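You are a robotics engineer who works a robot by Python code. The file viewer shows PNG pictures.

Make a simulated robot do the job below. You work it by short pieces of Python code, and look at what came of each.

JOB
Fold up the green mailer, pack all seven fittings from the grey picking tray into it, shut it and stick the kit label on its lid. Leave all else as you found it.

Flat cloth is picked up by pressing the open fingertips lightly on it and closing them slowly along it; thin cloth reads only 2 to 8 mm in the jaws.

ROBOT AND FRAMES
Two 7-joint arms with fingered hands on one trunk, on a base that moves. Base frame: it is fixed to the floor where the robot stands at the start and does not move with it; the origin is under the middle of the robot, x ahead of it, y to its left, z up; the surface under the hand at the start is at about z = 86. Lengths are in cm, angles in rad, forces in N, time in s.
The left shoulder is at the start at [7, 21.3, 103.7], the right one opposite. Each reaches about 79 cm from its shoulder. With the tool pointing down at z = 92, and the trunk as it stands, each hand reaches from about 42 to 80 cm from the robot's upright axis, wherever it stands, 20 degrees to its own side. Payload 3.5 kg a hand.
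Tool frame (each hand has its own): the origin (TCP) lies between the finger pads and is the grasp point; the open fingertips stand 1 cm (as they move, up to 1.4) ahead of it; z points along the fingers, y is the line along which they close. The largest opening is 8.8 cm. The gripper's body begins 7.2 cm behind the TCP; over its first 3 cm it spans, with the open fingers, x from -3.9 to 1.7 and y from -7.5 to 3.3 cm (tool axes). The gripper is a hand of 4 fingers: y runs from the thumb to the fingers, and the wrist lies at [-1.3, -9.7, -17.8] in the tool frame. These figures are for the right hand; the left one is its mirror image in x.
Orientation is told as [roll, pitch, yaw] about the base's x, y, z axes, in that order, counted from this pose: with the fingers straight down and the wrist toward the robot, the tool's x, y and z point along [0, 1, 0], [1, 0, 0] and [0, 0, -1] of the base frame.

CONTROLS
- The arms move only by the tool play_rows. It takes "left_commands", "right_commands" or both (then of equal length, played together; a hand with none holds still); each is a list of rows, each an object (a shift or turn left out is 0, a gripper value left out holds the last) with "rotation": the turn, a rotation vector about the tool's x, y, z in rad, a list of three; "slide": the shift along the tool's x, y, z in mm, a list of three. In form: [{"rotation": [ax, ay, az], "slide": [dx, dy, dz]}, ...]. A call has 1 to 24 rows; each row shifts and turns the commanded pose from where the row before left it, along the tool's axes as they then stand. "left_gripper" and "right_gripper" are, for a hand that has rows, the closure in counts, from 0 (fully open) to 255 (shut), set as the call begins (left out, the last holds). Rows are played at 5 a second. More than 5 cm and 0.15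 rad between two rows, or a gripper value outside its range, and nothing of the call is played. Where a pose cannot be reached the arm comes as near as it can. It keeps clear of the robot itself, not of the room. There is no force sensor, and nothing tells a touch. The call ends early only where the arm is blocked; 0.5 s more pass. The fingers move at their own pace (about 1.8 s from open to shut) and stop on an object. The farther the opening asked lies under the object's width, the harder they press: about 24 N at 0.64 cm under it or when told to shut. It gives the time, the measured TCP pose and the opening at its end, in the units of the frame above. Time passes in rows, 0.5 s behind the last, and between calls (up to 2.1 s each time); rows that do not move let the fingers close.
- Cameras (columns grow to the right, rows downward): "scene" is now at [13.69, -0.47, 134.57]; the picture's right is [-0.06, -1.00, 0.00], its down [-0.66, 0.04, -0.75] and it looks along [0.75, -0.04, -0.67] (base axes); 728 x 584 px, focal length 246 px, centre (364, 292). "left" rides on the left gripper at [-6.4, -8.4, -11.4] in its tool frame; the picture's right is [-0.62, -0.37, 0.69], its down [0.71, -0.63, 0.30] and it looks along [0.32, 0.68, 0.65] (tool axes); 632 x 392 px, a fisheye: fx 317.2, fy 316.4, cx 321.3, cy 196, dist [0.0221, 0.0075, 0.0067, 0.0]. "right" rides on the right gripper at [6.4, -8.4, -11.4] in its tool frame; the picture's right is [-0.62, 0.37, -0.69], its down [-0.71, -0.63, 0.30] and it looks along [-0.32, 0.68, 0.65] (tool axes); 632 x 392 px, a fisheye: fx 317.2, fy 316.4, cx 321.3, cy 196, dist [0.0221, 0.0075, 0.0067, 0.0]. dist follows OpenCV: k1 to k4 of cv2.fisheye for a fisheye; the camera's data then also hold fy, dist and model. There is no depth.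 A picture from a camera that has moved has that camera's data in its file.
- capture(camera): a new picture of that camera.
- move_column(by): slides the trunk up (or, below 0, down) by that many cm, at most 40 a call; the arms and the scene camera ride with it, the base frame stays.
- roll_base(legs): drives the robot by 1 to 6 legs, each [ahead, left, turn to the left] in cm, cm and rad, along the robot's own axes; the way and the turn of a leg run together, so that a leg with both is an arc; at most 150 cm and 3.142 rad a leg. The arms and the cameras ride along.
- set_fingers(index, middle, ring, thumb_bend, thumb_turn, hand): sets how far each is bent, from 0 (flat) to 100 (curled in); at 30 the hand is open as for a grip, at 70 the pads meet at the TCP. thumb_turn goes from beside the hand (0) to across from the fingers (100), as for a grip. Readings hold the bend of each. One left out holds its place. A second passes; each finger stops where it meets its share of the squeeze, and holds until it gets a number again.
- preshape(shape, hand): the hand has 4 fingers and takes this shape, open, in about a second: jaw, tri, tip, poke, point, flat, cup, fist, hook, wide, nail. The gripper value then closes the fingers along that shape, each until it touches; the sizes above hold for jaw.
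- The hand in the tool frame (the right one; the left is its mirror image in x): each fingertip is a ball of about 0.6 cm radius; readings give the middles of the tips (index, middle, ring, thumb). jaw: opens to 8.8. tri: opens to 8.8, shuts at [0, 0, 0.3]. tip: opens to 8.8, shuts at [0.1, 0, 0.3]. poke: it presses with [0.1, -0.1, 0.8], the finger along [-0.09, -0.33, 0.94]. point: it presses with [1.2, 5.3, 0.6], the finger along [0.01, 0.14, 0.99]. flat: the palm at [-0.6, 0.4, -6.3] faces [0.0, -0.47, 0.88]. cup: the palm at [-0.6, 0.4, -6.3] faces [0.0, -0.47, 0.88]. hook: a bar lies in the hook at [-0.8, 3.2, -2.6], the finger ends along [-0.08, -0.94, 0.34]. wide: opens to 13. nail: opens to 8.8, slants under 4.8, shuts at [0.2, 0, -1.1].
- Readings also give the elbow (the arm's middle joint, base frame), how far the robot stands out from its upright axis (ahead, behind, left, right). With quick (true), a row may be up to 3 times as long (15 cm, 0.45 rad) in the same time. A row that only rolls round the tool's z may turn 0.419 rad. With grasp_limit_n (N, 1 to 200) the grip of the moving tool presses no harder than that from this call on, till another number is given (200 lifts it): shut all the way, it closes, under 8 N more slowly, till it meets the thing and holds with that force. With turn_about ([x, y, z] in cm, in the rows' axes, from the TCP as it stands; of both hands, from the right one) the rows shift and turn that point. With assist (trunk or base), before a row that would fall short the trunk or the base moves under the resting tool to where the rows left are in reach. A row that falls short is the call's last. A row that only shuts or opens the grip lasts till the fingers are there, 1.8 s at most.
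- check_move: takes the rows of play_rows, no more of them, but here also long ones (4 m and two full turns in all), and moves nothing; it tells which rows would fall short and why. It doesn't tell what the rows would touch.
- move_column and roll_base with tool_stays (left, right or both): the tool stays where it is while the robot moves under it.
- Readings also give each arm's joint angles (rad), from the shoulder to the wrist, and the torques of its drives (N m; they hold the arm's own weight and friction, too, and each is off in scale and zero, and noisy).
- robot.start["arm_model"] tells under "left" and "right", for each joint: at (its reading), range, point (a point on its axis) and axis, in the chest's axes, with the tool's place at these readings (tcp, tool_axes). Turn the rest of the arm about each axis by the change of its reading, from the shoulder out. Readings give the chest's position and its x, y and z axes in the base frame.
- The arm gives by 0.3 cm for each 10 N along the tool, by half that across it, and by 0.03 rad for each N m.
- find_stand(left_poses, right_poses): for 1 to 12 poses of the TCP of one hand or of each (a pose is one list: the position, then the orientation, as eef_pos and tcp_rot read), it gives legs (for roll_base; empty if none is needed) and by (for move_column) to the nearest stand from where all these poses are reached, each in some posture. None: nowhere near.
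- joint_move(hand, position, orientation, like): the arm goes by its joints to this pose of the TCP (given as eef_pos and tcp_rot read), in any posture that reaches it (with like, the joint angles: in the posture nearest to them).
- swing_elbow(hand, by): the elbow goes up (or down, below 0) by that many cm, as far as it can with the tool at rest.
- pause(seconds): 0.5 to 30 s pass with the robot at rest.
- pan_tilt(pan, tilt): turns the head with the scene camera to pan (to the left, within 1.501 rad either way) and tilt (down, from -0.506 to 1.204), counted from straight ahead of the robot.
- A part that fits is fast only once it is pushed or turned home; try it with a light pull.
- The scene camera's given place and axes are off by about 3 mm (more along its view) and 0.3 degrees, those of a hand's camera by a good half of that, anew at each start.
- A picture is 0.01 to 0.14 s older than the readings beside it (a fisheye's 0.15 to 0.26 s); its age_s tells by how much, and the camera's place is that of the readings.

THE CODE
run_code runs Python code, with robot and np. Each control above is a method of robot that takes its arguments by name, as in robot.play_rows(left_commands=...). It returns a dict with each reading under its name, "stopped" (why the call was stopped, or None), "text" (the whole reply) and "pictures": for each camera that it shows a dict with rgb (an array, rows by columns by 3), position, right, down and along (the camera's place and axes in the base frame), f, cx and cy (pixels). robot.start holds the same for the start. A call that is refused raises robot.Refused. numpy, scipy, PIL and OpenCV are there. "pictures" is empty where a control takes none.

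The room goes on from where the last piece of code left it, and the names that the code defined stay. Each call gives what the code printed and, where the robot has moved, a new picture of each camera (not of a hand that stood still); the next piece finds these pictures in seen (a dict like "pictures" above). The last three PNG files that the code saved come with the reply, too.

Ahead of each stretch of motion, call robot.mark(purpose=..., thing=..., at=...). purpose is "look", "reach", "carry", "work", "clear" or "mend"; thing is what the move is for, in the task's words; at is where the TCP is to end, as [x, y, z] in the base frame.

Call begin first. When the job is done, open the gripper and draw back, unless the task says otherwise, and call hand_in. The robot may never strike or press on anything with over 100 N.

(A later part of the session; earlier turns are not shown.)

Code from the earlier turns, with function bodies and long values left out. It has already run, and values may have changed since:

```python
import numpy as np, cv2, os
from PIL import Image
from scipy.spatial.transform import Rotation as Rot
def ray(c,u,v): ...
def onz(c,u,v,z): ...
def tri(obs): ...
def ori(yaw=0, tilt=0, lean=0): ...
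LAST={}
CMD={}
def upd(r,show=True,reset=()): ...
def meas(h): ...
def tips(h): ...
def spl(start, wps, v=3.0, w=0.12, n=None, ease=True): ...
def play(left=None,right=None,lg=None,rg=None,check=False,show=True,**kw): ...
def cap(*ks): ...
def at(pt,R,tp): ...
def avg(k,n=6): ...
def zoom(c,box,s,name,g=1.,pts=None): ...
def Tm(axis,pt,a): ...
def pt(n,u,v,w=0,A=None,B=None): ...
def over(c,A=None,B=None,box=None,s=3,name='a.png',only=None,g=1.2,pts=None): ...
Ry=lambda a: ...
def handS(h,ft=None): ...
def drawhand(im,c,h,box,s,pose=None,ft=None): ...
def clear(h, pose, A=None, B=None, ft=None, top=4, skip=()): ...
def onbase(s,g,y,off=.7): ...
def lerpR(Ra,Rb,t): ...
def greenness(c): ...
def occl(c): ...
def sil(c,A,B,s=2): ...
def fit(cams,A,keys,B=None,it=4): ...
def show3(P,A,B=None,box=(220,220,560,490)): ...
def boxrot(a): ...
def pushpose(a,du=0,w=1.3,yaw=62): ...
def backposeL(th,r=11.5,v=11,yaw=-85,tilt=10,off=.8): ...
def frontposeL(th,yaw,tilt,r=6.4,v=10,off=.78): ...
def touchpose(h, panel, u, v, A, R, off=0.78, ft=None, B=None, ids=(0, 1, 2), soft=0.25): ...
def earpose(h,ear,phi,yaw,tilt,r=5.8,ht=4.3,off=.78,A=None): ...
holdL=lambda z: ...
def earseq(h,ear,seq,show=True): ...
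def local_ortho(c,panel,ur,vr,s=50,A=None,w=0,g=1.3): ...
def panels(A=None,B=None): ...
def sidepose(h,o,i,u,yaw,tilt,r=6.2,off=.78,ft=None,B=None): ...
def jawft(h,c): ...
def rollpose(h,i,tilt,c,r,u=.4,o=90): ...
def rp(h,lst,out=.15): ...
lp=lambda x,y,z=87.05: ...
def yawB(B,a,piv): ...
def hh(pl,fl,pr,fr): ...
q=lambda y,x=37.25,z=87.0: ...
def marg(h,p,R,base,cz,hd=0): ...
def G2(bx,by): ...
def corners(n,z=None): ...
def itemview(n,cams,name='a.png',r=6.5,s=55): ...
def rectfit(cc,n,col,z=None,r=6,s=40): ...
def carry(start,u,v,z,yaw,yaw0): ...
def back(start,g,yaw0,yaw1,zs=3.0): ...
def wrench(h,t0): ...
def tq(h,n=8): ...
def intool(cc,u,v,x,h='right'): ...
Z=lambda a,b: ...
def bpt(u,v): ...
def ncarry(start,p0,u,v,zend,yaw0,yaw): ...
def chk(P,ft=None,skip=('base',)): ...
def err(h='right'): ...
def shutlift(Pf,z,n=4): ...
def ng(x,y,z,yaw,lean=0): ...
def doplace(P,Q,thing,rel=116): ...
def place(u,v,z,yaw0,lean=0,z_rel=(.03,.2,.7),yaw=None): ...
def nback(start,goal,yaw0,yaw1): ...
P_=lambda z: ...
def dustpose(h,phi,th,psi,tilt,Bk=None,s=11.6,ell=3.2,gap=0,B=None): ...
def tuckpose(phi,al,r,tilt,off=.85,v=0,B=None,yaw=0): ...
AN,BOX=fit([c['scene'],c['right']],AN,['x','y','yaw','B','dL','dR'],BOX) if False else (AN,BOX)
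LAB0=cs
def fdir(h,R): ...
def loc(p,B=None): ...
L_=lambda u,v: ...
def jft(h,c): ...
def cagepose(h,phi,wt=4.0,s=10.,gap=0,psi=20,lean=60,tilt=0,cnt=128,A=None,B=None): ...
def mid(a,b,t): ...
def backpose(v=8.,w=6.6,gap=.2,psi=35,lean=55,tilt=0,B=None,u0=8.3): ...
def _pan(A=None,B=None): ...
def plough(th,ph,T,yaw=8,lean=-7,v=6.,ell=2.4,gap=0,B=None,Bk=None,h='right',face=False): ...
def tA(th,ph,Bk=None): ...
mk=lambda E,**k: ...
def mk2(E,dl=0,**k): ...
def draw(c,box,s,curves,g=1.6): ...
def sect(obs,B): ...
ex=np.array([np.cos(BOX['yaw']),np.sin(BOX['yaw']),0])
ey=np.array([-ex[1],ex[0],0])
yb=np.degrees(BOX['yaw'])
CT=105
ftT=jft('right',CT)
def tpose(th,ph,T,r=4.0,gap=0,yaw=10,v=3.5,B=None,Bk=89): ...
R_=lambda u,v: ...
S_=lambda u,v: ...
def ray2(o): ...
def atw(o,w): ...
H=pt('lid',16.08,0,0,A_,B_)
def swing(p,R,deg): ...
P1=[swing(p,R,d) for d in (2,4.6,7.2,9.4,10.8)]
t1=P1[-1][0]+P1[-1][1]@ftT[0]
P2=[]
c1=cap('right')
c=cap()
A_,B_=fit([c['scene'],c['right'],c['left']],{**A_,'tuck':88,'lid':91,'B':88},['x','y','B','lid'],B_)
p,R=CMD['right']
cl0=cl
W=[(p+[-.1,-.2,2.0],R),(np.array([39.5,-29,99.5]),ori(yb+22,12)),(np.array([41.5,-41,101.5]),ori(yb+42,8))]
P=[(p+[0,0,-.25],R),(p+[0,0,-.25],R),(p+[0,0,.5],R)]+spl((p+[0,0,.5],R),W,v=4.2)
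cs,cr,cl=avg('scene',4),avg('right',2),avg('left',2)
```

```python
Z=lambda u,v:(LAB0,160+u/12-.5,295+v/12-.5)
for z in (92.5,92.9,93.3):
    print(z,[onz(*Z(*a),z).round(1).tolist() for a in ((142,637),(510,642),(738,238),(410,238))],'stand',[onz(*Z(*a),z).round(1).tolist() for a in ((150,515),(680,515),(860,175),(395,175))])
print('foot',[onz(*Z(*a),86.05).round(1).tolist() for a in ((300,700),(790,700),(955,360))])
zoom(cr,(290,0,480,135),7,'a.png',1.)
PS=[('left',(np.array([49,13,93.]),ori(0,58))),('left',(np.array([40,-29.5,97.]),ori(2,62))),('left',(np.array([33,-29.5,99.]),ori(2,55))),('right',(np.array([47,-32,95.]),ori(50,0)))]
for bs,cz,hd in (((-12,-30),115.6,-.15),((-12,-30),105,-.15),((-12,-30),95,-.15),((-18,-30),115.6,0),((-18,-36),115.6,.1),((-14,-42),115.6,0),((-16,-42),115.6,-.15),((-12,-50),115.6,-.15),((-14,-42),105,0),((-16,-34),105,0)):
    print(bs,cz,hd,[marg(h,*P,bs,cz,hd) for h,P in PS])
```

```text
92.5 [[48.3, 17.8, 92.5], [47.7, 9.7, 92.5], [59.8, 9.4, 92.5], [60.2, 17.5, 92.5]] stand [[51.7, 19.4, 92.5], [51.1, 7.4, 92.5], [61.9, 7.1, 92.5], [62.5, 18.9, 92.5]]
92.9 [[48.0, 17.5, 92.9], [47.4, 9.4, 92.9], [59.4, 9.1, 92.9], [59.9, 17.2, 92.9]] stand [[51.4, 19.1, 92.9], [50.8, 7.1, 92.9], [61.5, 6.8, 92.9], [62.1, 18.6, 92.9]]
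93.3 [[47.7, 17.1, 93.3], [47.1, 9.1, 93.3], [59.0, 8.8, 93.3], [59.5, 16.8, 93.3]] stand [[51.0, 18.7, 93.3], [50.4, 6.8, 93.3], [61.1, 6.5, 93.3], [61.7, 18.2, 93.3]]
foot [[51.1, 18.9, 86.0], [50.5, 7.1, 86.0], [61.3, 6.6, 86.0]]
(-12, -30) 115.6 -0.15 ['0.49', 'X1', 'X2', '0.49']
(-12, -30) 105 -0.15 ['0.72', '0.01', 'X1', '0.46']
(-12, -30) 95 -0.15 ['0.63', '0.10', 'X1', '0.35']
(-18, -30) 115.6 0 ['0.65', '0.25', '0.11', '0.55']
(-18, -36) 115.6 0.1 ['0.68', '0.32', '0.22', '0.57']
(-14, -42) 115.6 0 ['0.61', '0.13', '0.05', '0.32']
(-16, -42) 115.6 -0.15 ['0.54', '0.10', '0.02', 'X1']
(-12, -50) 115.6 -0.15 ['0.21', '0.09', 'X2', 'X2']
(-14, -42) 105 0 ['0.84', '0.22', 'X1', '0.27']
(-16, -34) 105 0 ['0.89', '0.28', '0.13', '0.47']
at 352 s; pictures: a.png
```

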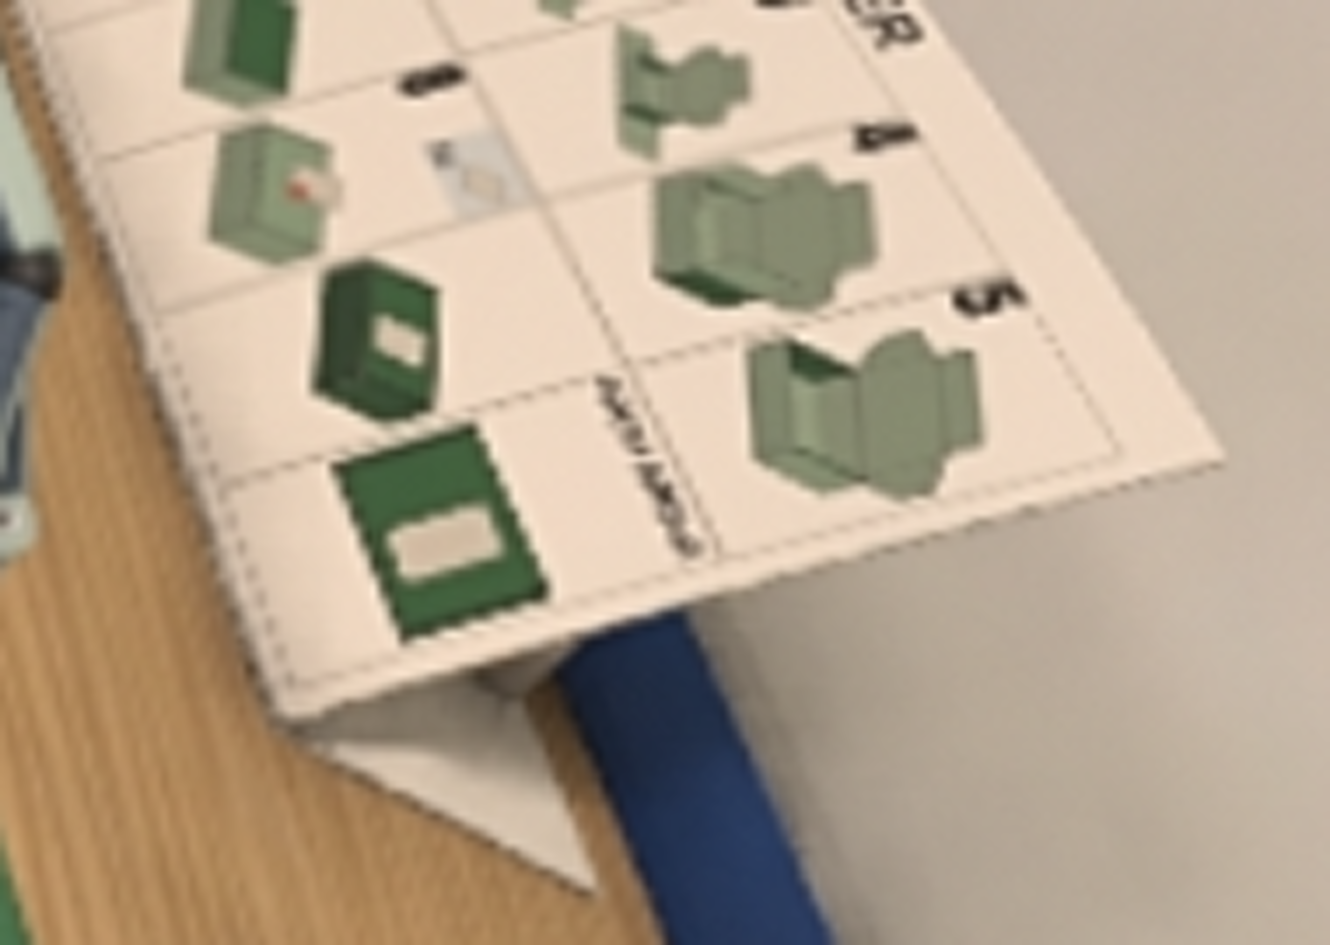

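```python
AN.update(B=88,lid=92,tuck=88);BOX.update(x=44.95,y=-27.6)
s=CMD['left'];G=(np.array([46,-5.,101.]),ori(-22,22,-22))
W=[(s[0]+[.9,1.0,.6],s[1]),(s[0]+[1.0,4.5,4.2],mid(s[1],G[1],.25)),G]
P=spl(s,W,v=4.2,w=.13)
for q_ in P:
    n_,C_,r_=handS('left',jft('left',0));Wd=q_[0]+C_@q_[1].T;m=(Wd[:,1]+r_>6)&(Wd[:,0]+r_>47)
    print(q_[0].round(1),clear('left',q_,AN,ft=jft('left',0),top=2),(Wd[m,2]-r_[m]).min().round(1) if m.any() else '')
robot.mark(purpose='clear',thing='mailer',at=[float(t) for t in G[0]])
play(left=P,show=False)
b=np.array(LAST['robot x, y, heading']);d=Rot.from_euler('z',-(b[2]+.125)).as_matrix()[:2,:2]@(np.array([-18,-36])-b[:2]);print(b,d)
robot.mark(purpose='reach',thing='kit label',at=[31,3,101])
r=upd(robot.roll_base(legs=[[float(d[0]),float(d[1]),.25]]),True,reset=('left','right'));print(LAST['robot x, y, heading'],LAST['chest position'])
```

```text
[ 51.  -14.3  93.4] index_tip/B-:1.1 index/B-:1.2 98.7
[ 51.  -12.5  95.4] index_tip/B-:2.0 middle_tip/B-:2.0 101.4
[ 51.  -10.8  96.9] index_tip/oL-:3.4 middle_tip/oL-:3.4 102.4
[50.5 -9.2 98.3] index_tip/oL-:5.2 middle_tip/oL-:5.3 104.3
[49.6 -7.7 99.5] index_tip/oL-:7.1 middle_tip/oL-:7.3 105.8
[ 48.5  -6.5 100.4] index_tip/oL-:8.7 middle_tip/oL-:9.0 
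[ 47.2  -5.6 100.9] index_tip/oL-:10.0 index_tip/iL+:10.3 
[ 46.  -5. 101.] index_tip/oL-:10.7 index_tip/iL+:11.1 
["left joints allow a turn about the tool's z of: [3.316, -4.712]"]
[-11.97  -30.03   -0.149] [-5.8849972  -6.11298683]
left [ 32.09   2.45 101.07] [-0.411, -0.354, 0.018] err [0. 0. 0.] [0. 0. 0.] w 8.32 jaw [30.0, 30.0, 30.0, 34.0, 97.0]
   tips [[36.7, 2.0, 102.85], [36.97, 3.18, 102.23], [37.06, 4.7, 101.98], [27.4, 2.37, 99.31]] q [2.693, 0.838, -0.283, 1.881, -0.459, -0.075, -0.717] el [-4.88, 9.22, 131.58]
right [ 36.71 -33.38 101.32] [0.001, -0.146, 1.02] err [0. 0. 0.] [0. 0. 0.] w 8.8 jaw [30.0, 30.0, 30.0, 30.0, 97.0]
   tips [[38.83, -28.94, 101.84], [39.97, -29.69, 101.63], [41.2, -30.38, 102.06], [34.11, -37.54, 100.56]] q [2.086, 0.552, 1.061, 1.751, 0.497, -0.113, -1.138] el [15.97, -67.27, 127.36]
[-18.28, -35.81, 0.104] [-17.72, -35.9, 115.53]
at 356 s; pictures: scene, right, left
```

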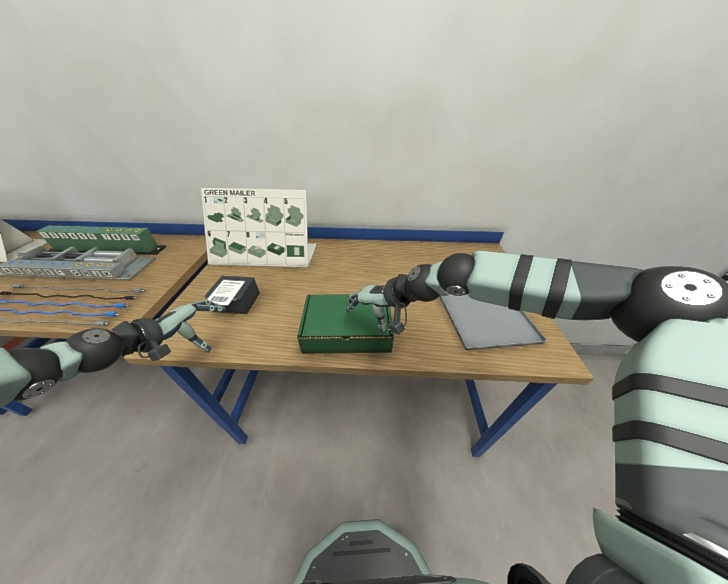

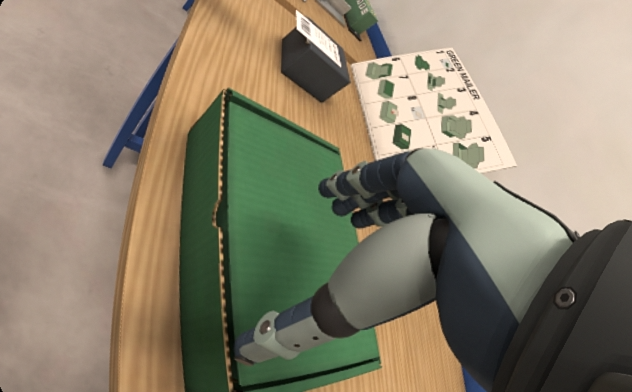

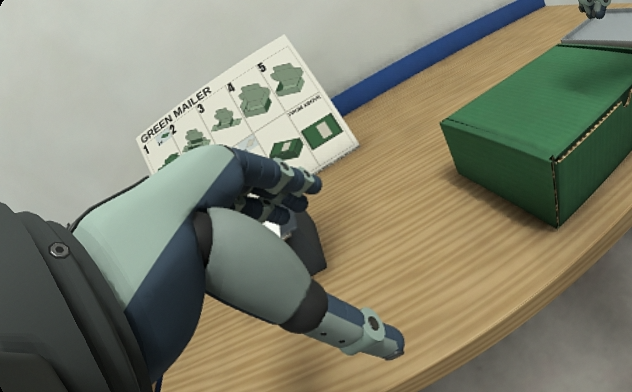

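```python
BS=(-18.2,-35.8);HD=.104
G=(np.array([43.2,13.3,94.3]),ori(-2,58));s=CMD['left']
P=spl(s,[(np.array([37.5,10.5,96.8]),mid(s[1],G[1],.72)),G],v=4,w=.125)
print(len(P),[clear('left',q_,AN,ft=jft('left',100),top=1) for q_ in P[-3:]])
robot.mark(purpose='reach',thing='kit label',at=[float(t) for t in G[0]])
upd(robot.preshape(shape='tri',hand='left'),False)
play(left=P,lg=140)
cs,cr,cl=avg('scene',6),avg('right',3),avg('left',3)
LC=np.array([[47.85,17.3,93.1],[47.25,9.25,93.1],[59.2,8.95,93.1],[59.7,17.0,93.1]])
zoom(cl,(200,100,500,392),4,'a.png',1.3,pts=LC);zoom(cr,(230,0,370,110),8,'b.png',1.3,pts=LC);zoom(cs,(170,260,280,345),10,'c.png',1.3,pts=LC);print(LAST['left_fingertips'])
```

```text
8 ['thumb_tip/table:6.6', 'thumb_tip/table:5.4', 'thumb_tip/table:4.3']
["left joints allow a turn about the tool's z of: [0.698, -3.142]"]
left [43.2  13.26 94.2 ] [0.002, -1.011, -0.038] err [ 0.   -0.04 -0.1 ] [ 0.001  0.001 -0.001] w 4.0 tri [52.0, 52.0, 95.0, 52.0, 100.0]
   tips [[44.82, 12.51, 96.34], [44.85, 14.03, 96.22], [39.05, 15.54, 96.13], [41.99, 13.22, 91.86]] q [1.59, 0.89, 0.335, 1.087, -1.094, 0.367, -1.112] el [3.45, 10.22, 113.19]
[[-0.69, 2.69, 0.26], [0.83, 2.57, 0.3], [2.13, -0.61, -4.61], [-0.09, -2.62, 0.22]]
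at 359 s; pictures: scene, left, a.png, b.png, c.png
```

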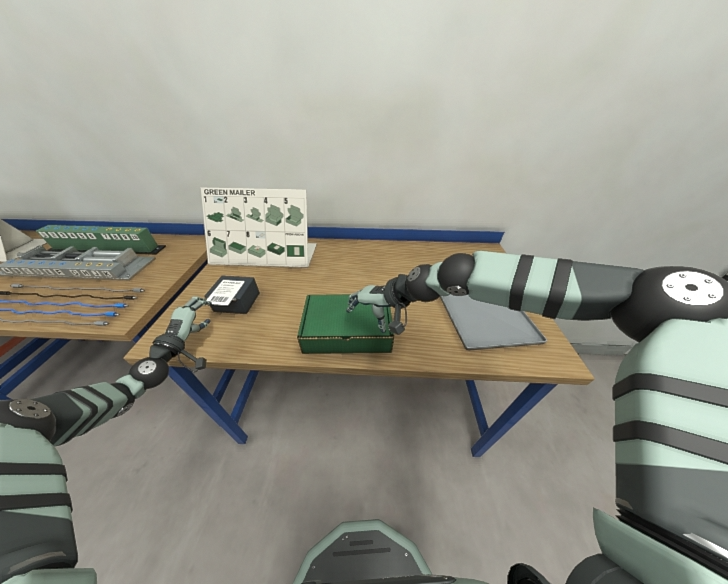

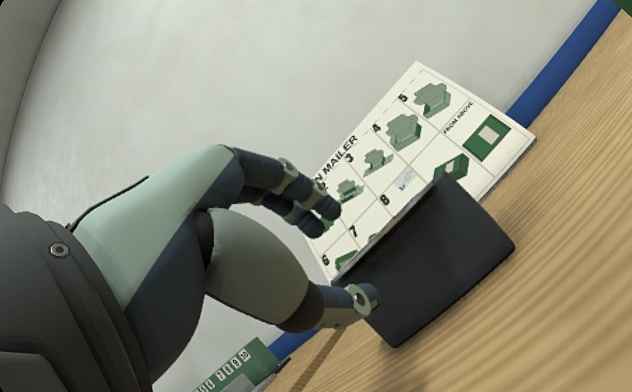

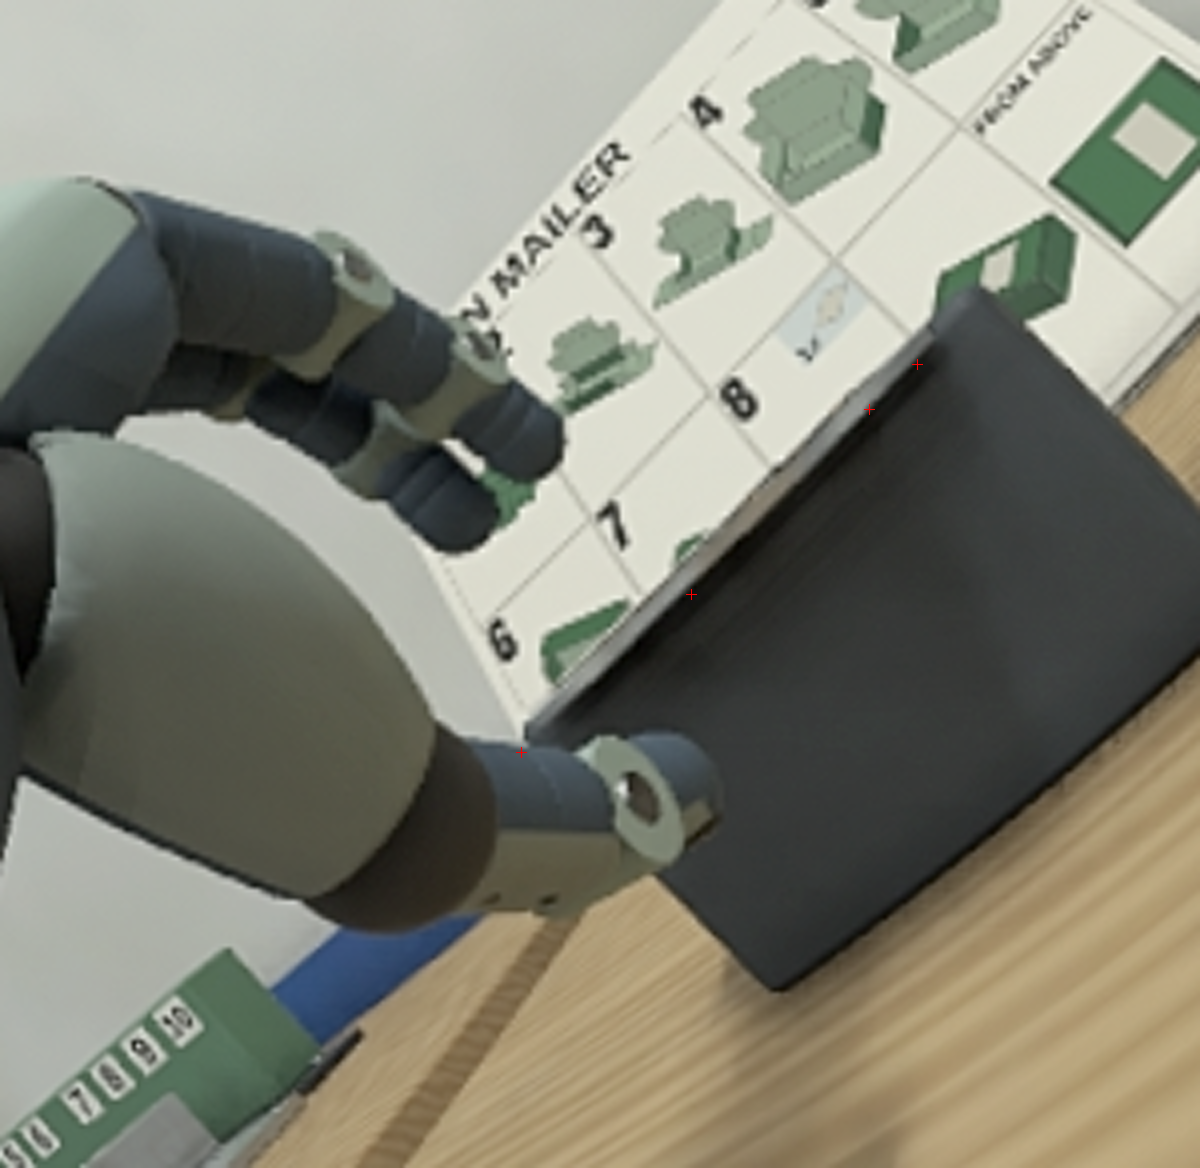

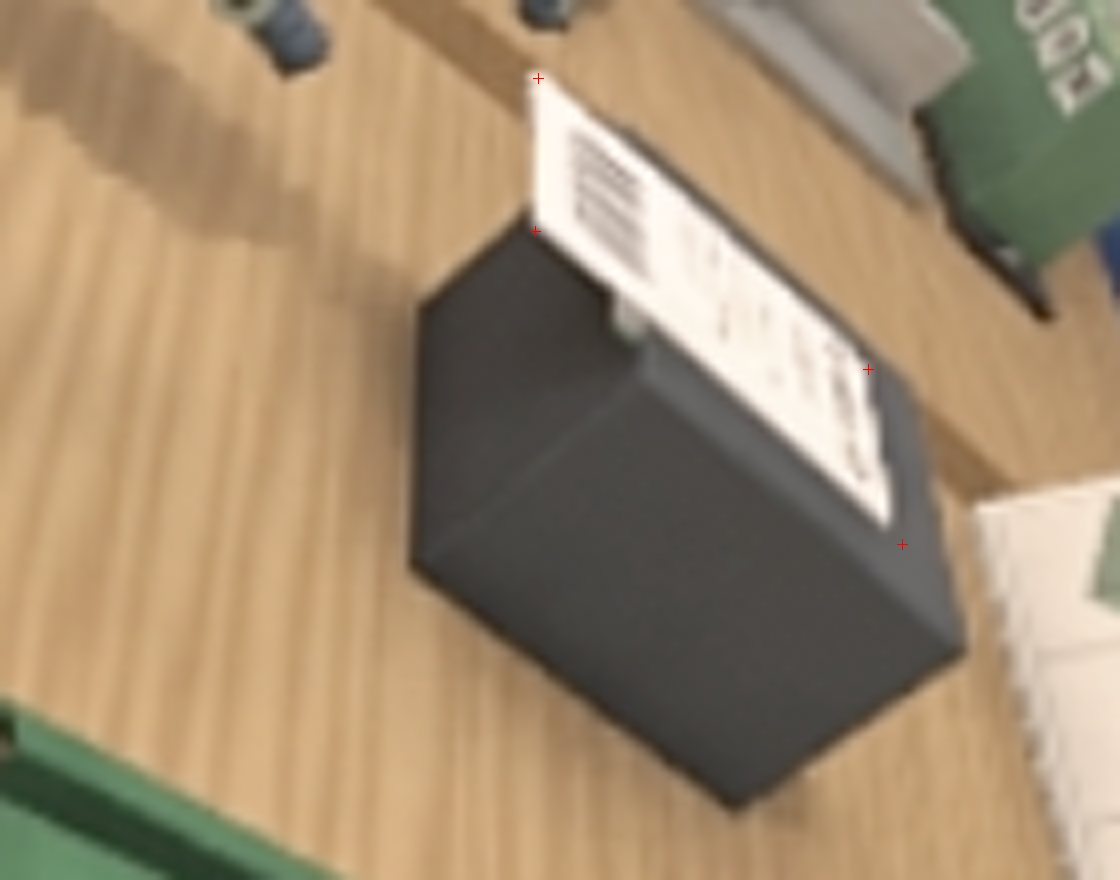

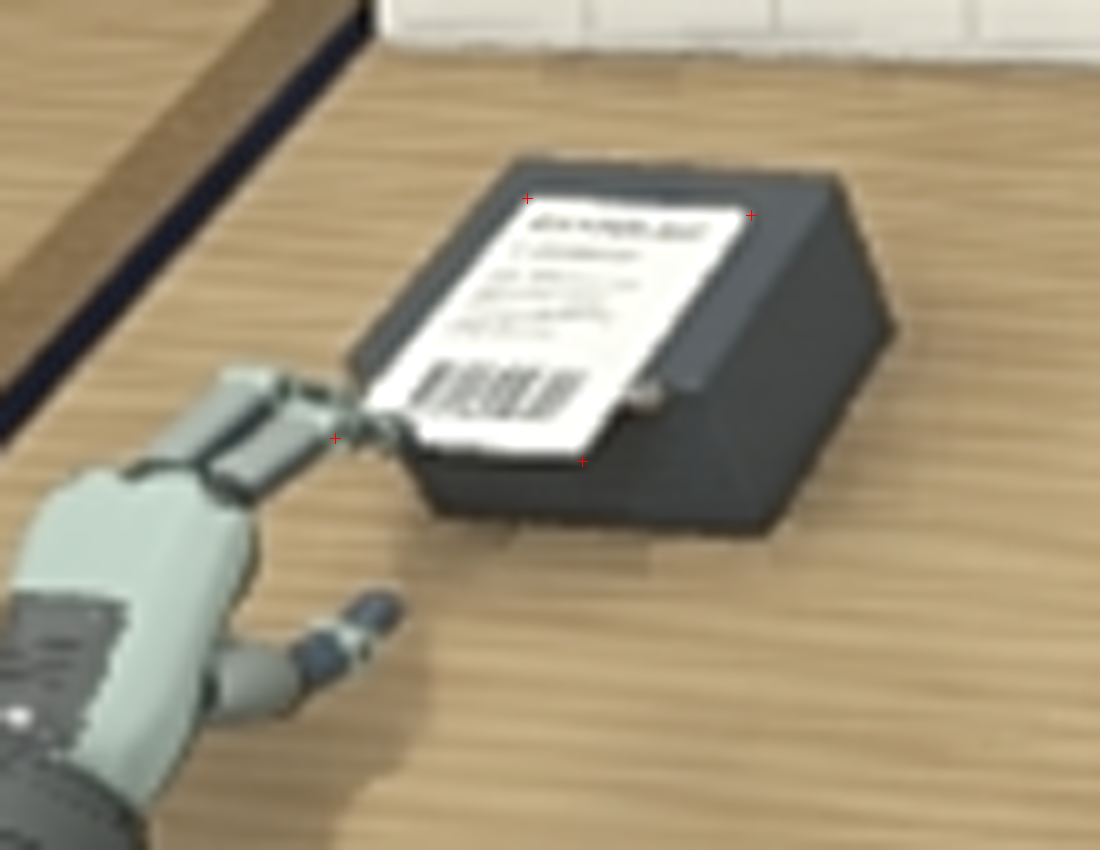

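```python
R_=lambda u,v:(cr,230+u/8-.5,v/8-.5);S_=lambda u,v:(cs,170+u/10-.5,260+v/10-.5);L_=lambda u,v:(cl,200+u/4-.5,100+v/4-.5)
print(cl['position'])
for k,o in {'NR':[R_(535,228),S_(583,455),Z(510,642)],'FR':[R_(890,528),S_(748,210),Z(738,238)],'NL':[R_(532,70),Z(142,637)],'FL':[R_(868,375),S_(528,196),Z(410,238)],'barR':[R_(630,325),S_(652,397),L_(925,340)],'footFR':[R_(412,570),S_(768,533),L_(1260,592)],'footFL':[R_(417,305),S_(437,515),L_(778,992)]}.items():
    p,e=tri(o);print(k,p.round(2),np.round(e,1).tolist())
def onx(o,x): d=ray(*o);return (o[0]['position']+d*(x-o[0]['position'][0])/d[0]).round(2)
print([onx(L_(*a),47.3).tolist() for a in ((570,672),(630,610),(770,468))],[onx(L_(*a),50.3).tolist() for a in ((600,680),(900,368))])
zoom(cl,(320,160,460,300),9,'a.png',1.3)
```

```text
[28.99288023  7.34039146 92.97143332]
NR [47.22  9.19 93.24] [[0.5, 0.0], [-0.1, 0.4], [0.0, -0.1]]
FR [58.75  8.74 93.45] [[1.6, 0.4], [0.1, 0.6], [-0.5, 0.4]]
NL [47.61 17.16 93.23] [[0.5, 0.1], [-0.2, 0.4]]
FL [59.93 17.18 92.93] [[0.0, -0.1], [-0.0, 0.2], [0.0, -0.2]]
barR [49.87  8.13 93.28] [[0.3, -0.0], [0.1, 0.3], [-0.8, 0.2]]
footFR [50.6   7.07 86.12] [[1.6, -0.2], [0.0, 0.8], [0.2, 0.5]]
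footFL [50.87 18.54 86.19] [[1.3, -0.3], [-0.0, 0.6], [0.7, 0.6]]
[[47.3, 15.41, 93.49], [47.3, 13.98, 93.53], [47.3, 10.89, 93.55]] [[50.3, 16.42, 93.09], [50.3, 8.72, 93.23]]
at 359 s; pictures: a.png
```

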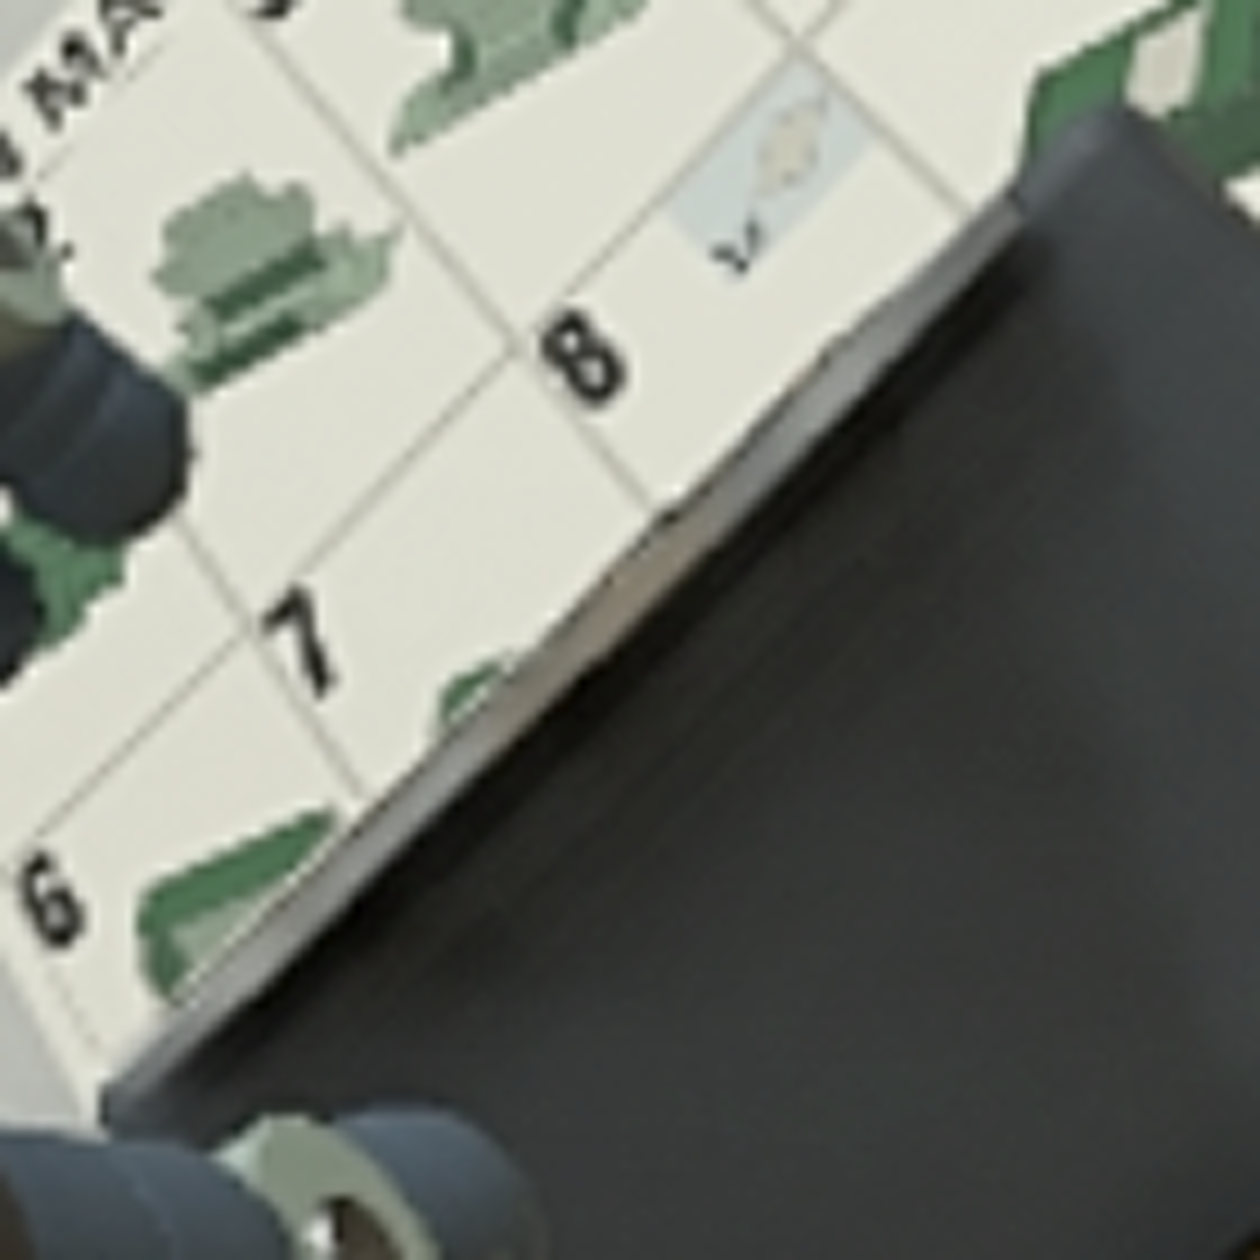

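```python
Rg=ori(-2,64);G=(np.array([48.45,13.15,93.65]),Rg)
P=spl(CMD['left'],[(np.array([46.3,13.22,94.15]),ori(-2,62)),G],n=4)
robot.mark(purpose='reach',thing='kit label',at=[float(t) for t in G[0]])
play(left=P,lg=175,show=False)
play(left=[G]*5,lg=255,grasp_limit_n=12)
c=cap();zoom(c['left'],(250,140,480,360),4.5,'a.png',1.4);zoom(c['right'],(230,0,370,110),7,'b.png',1.3);print(LAST['left_fingertips'])
```

```text
["left joints allow a turn about the tool's z of: [0.0, -2.967]"]
["left joints allow a turn about the tool's z of: [0.0, -2.967]"]
left [48.39 13.12 93.79] [0.002, -1.121, -0.032] err [-0.06 -0.03  0.14] [ 0.001 -0.004  0.005] w 0.0 tri [70.0, 69.0, 100.0, 70.0, 100.0]
   tips [[48.81, 12.42, 94.08], [49.01, 13.86, 94.15], [43.52, 15.38, 95.58], [48.52, 13.04, 93.24]] q [1.265, 0.689, 0.515, 0.522, -1.052, 0.386, -0.834] el [6.76, 5.67, 106.15]
[[-0.69, 0.45, 0.27], [0.76, 0.58, 0.38], [2.11, -0.54, -5.22], [-0.08, -0.44, 0.36]]
at 363 s; pictures: scene, left, a.png, b.png
```

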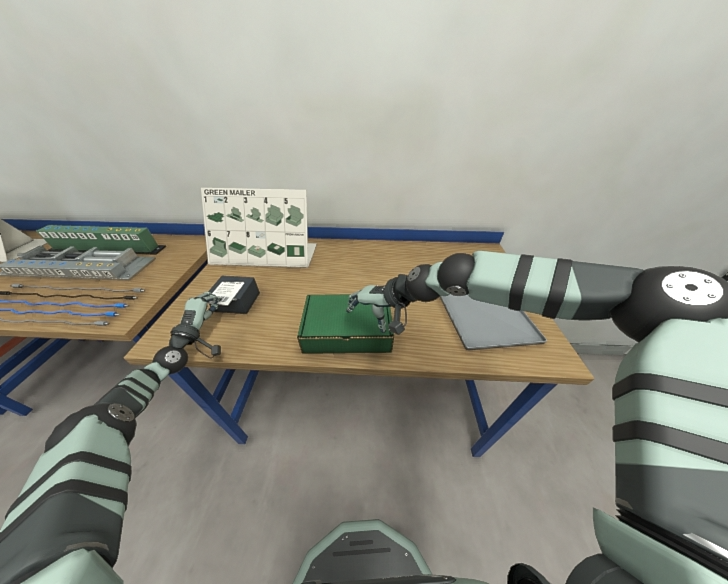

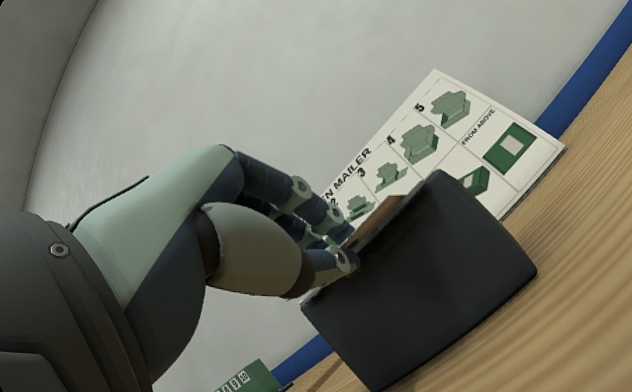

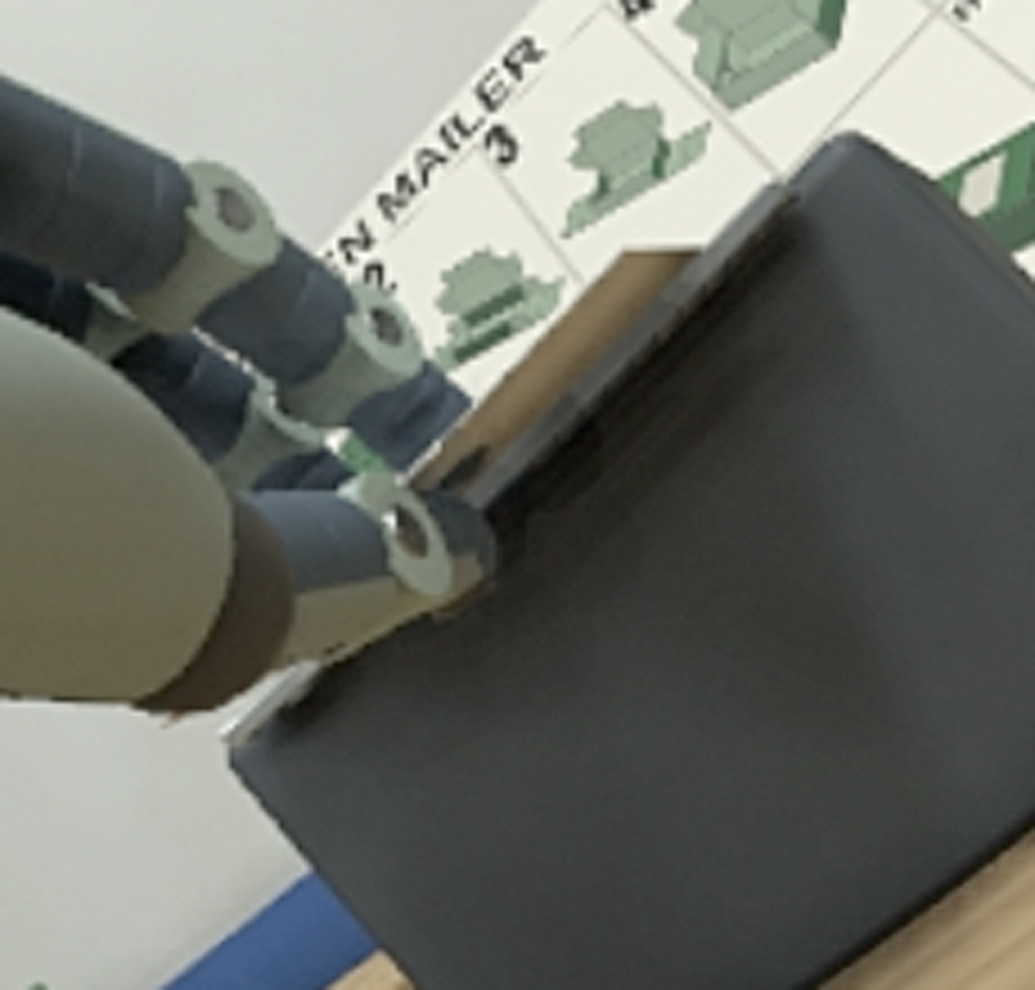

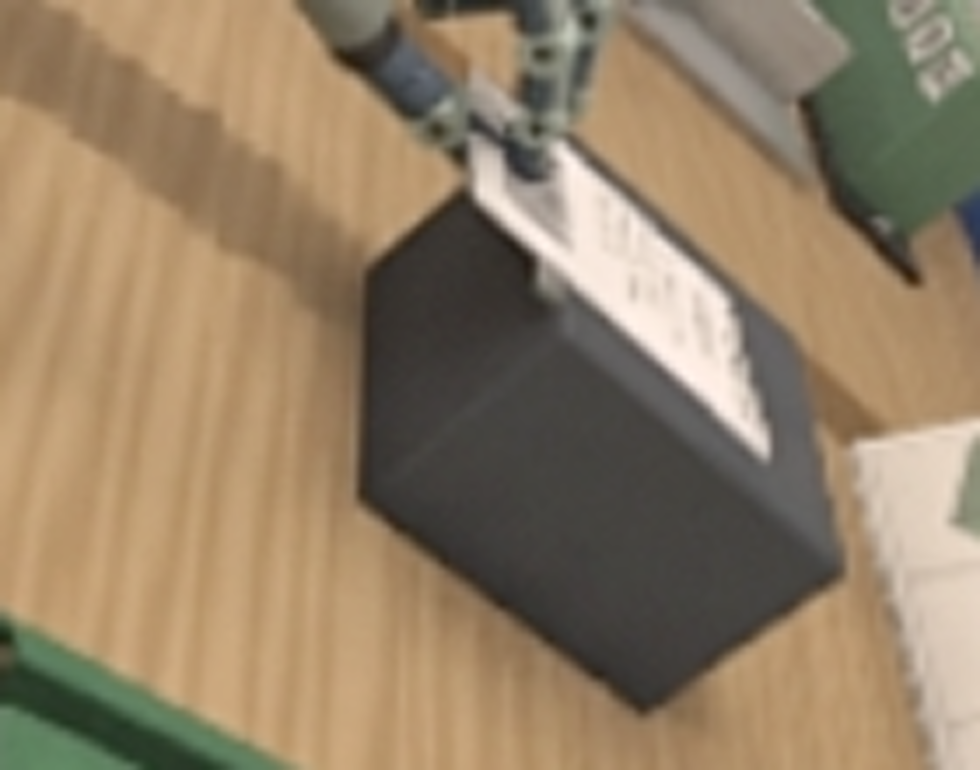

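```python
cs,cr,cl=avg('scene',6),avg('right',4),avg('left',3)
zoom(cr,(280,0,360,80),13,'a.png',.9);zoom(cs,(190,268,265,322),14,'b.png',.9);zoom(cl,(270,180,430,320),7,'c.png',1.6)
```

```text
at 363 s; pictures: a.png, b.png, c.png
```

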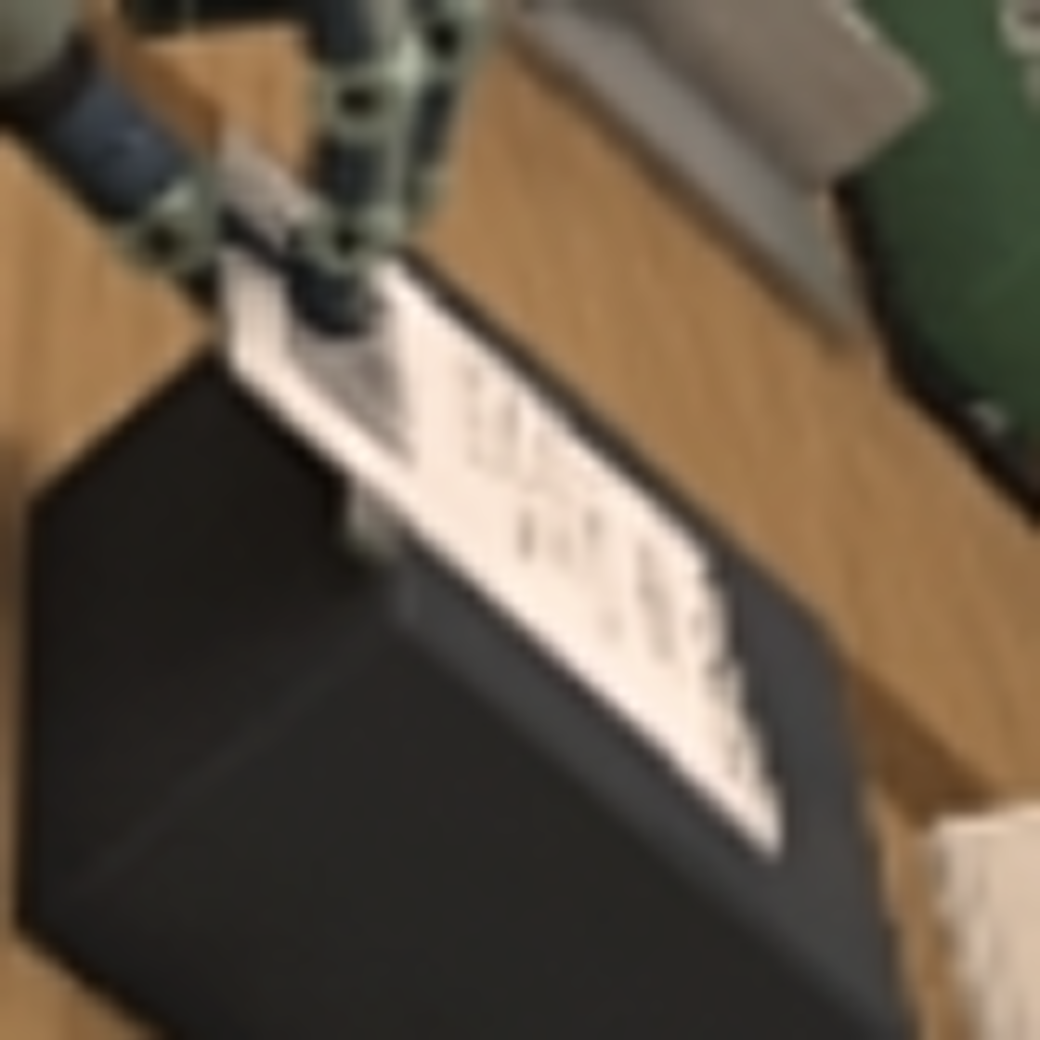

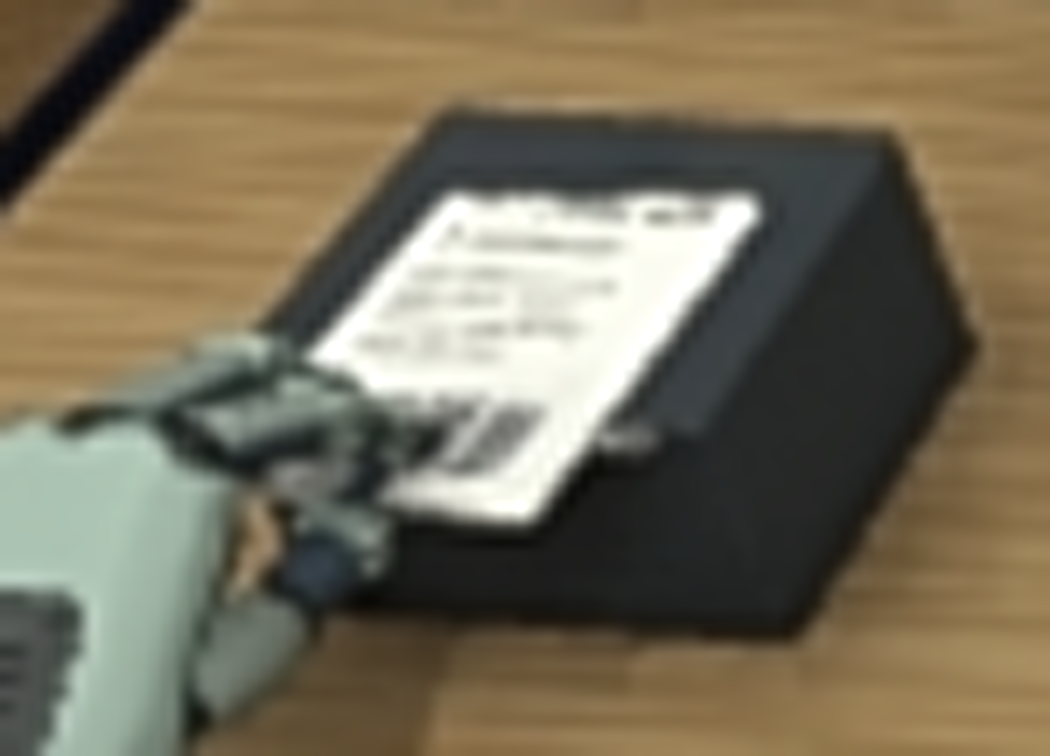

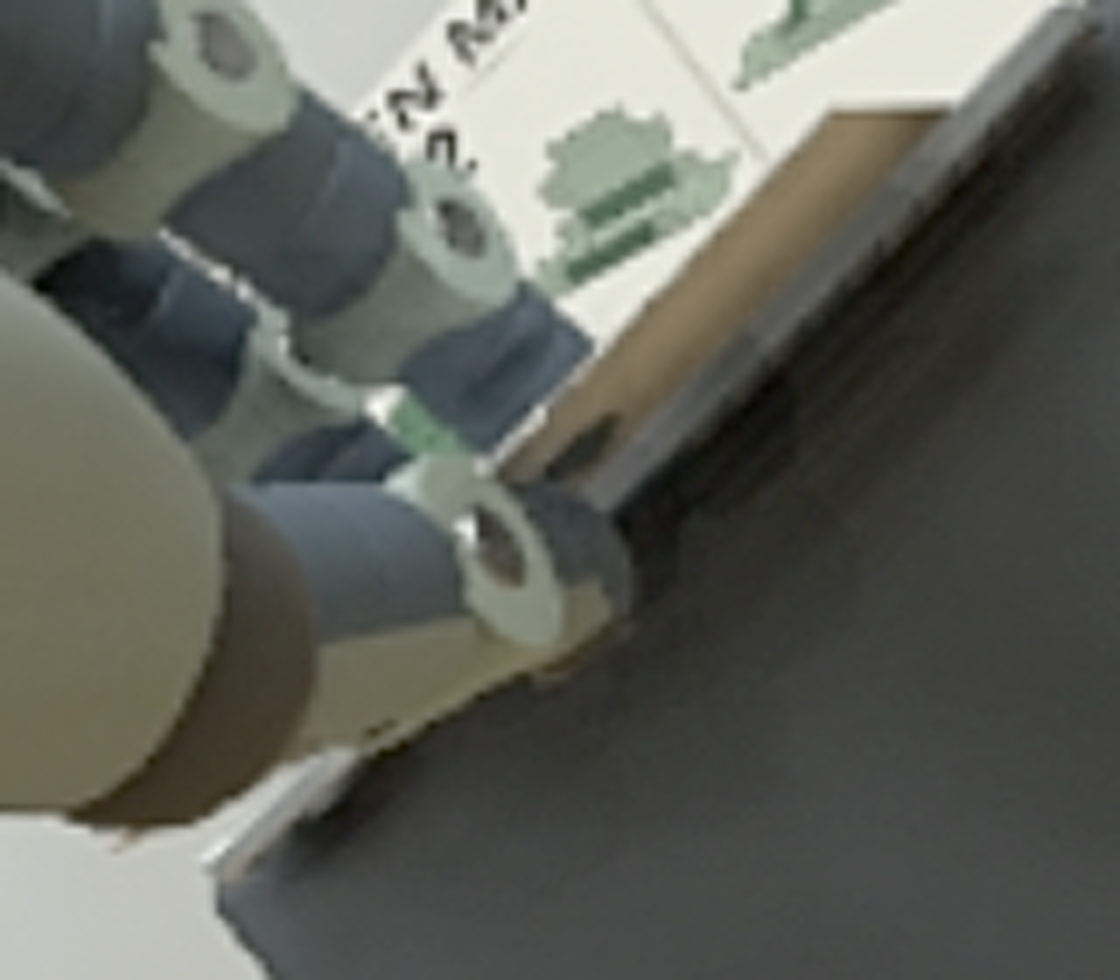

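```python
p,R=CMD['left']
P=[(p+[-a,.03*a,b],R) for a,b in ((.15,.3),(.45,.9),(.9,1.7),(1.5,2.7),(2.3,3.9),(3.2,5.2),(4.0,6.2))]
robot.mark(purpose='work',thing='kit label',at=[float(t) for t in P[-1][0]])
play(left=P)
cs,cr,cl=avg('scene',4),avg('right',3),avg('left',2)
zoom(cr,(250,0,390,110),8,'a.png',1.);zoom(cs,(170,255,275,335),10,'b.png',1.);zoom(cl,(250,130,520,392),4,'c.png',1.4);print(LAST['left_fingertips'])
```

```text
["left joints allow a turn about the tool's z of: [0.698, -3.316]"]
left [44.52 13.21 99.84] [0.0, -1.112, -0.029] err [ 0.07 -0.06 -0.01] [0.    0.005 0.006] w 0.0 tri [70.0, 71.0, 100.0, 70.0, 100.0]
   tips [[44.94, 12.51, 100.12], [44.77, 14.26, 99.85], [39.47, 15.47, 101.91], [44.63, 13.24, 99.31]] q [1.688, 0.899, 0.33, 1.117, -1.115, 0.379, -1.126] el [3.59, 10.31, 115.12]
[[-0.69, 0.45, 0.27], [1.06, 0.1, 0.19], [2.11, -0.41, -5.5], [0.03, -0.43, 0.33]]
at 365 s; pictures: scene, left, a.png, b.png, c.png
```

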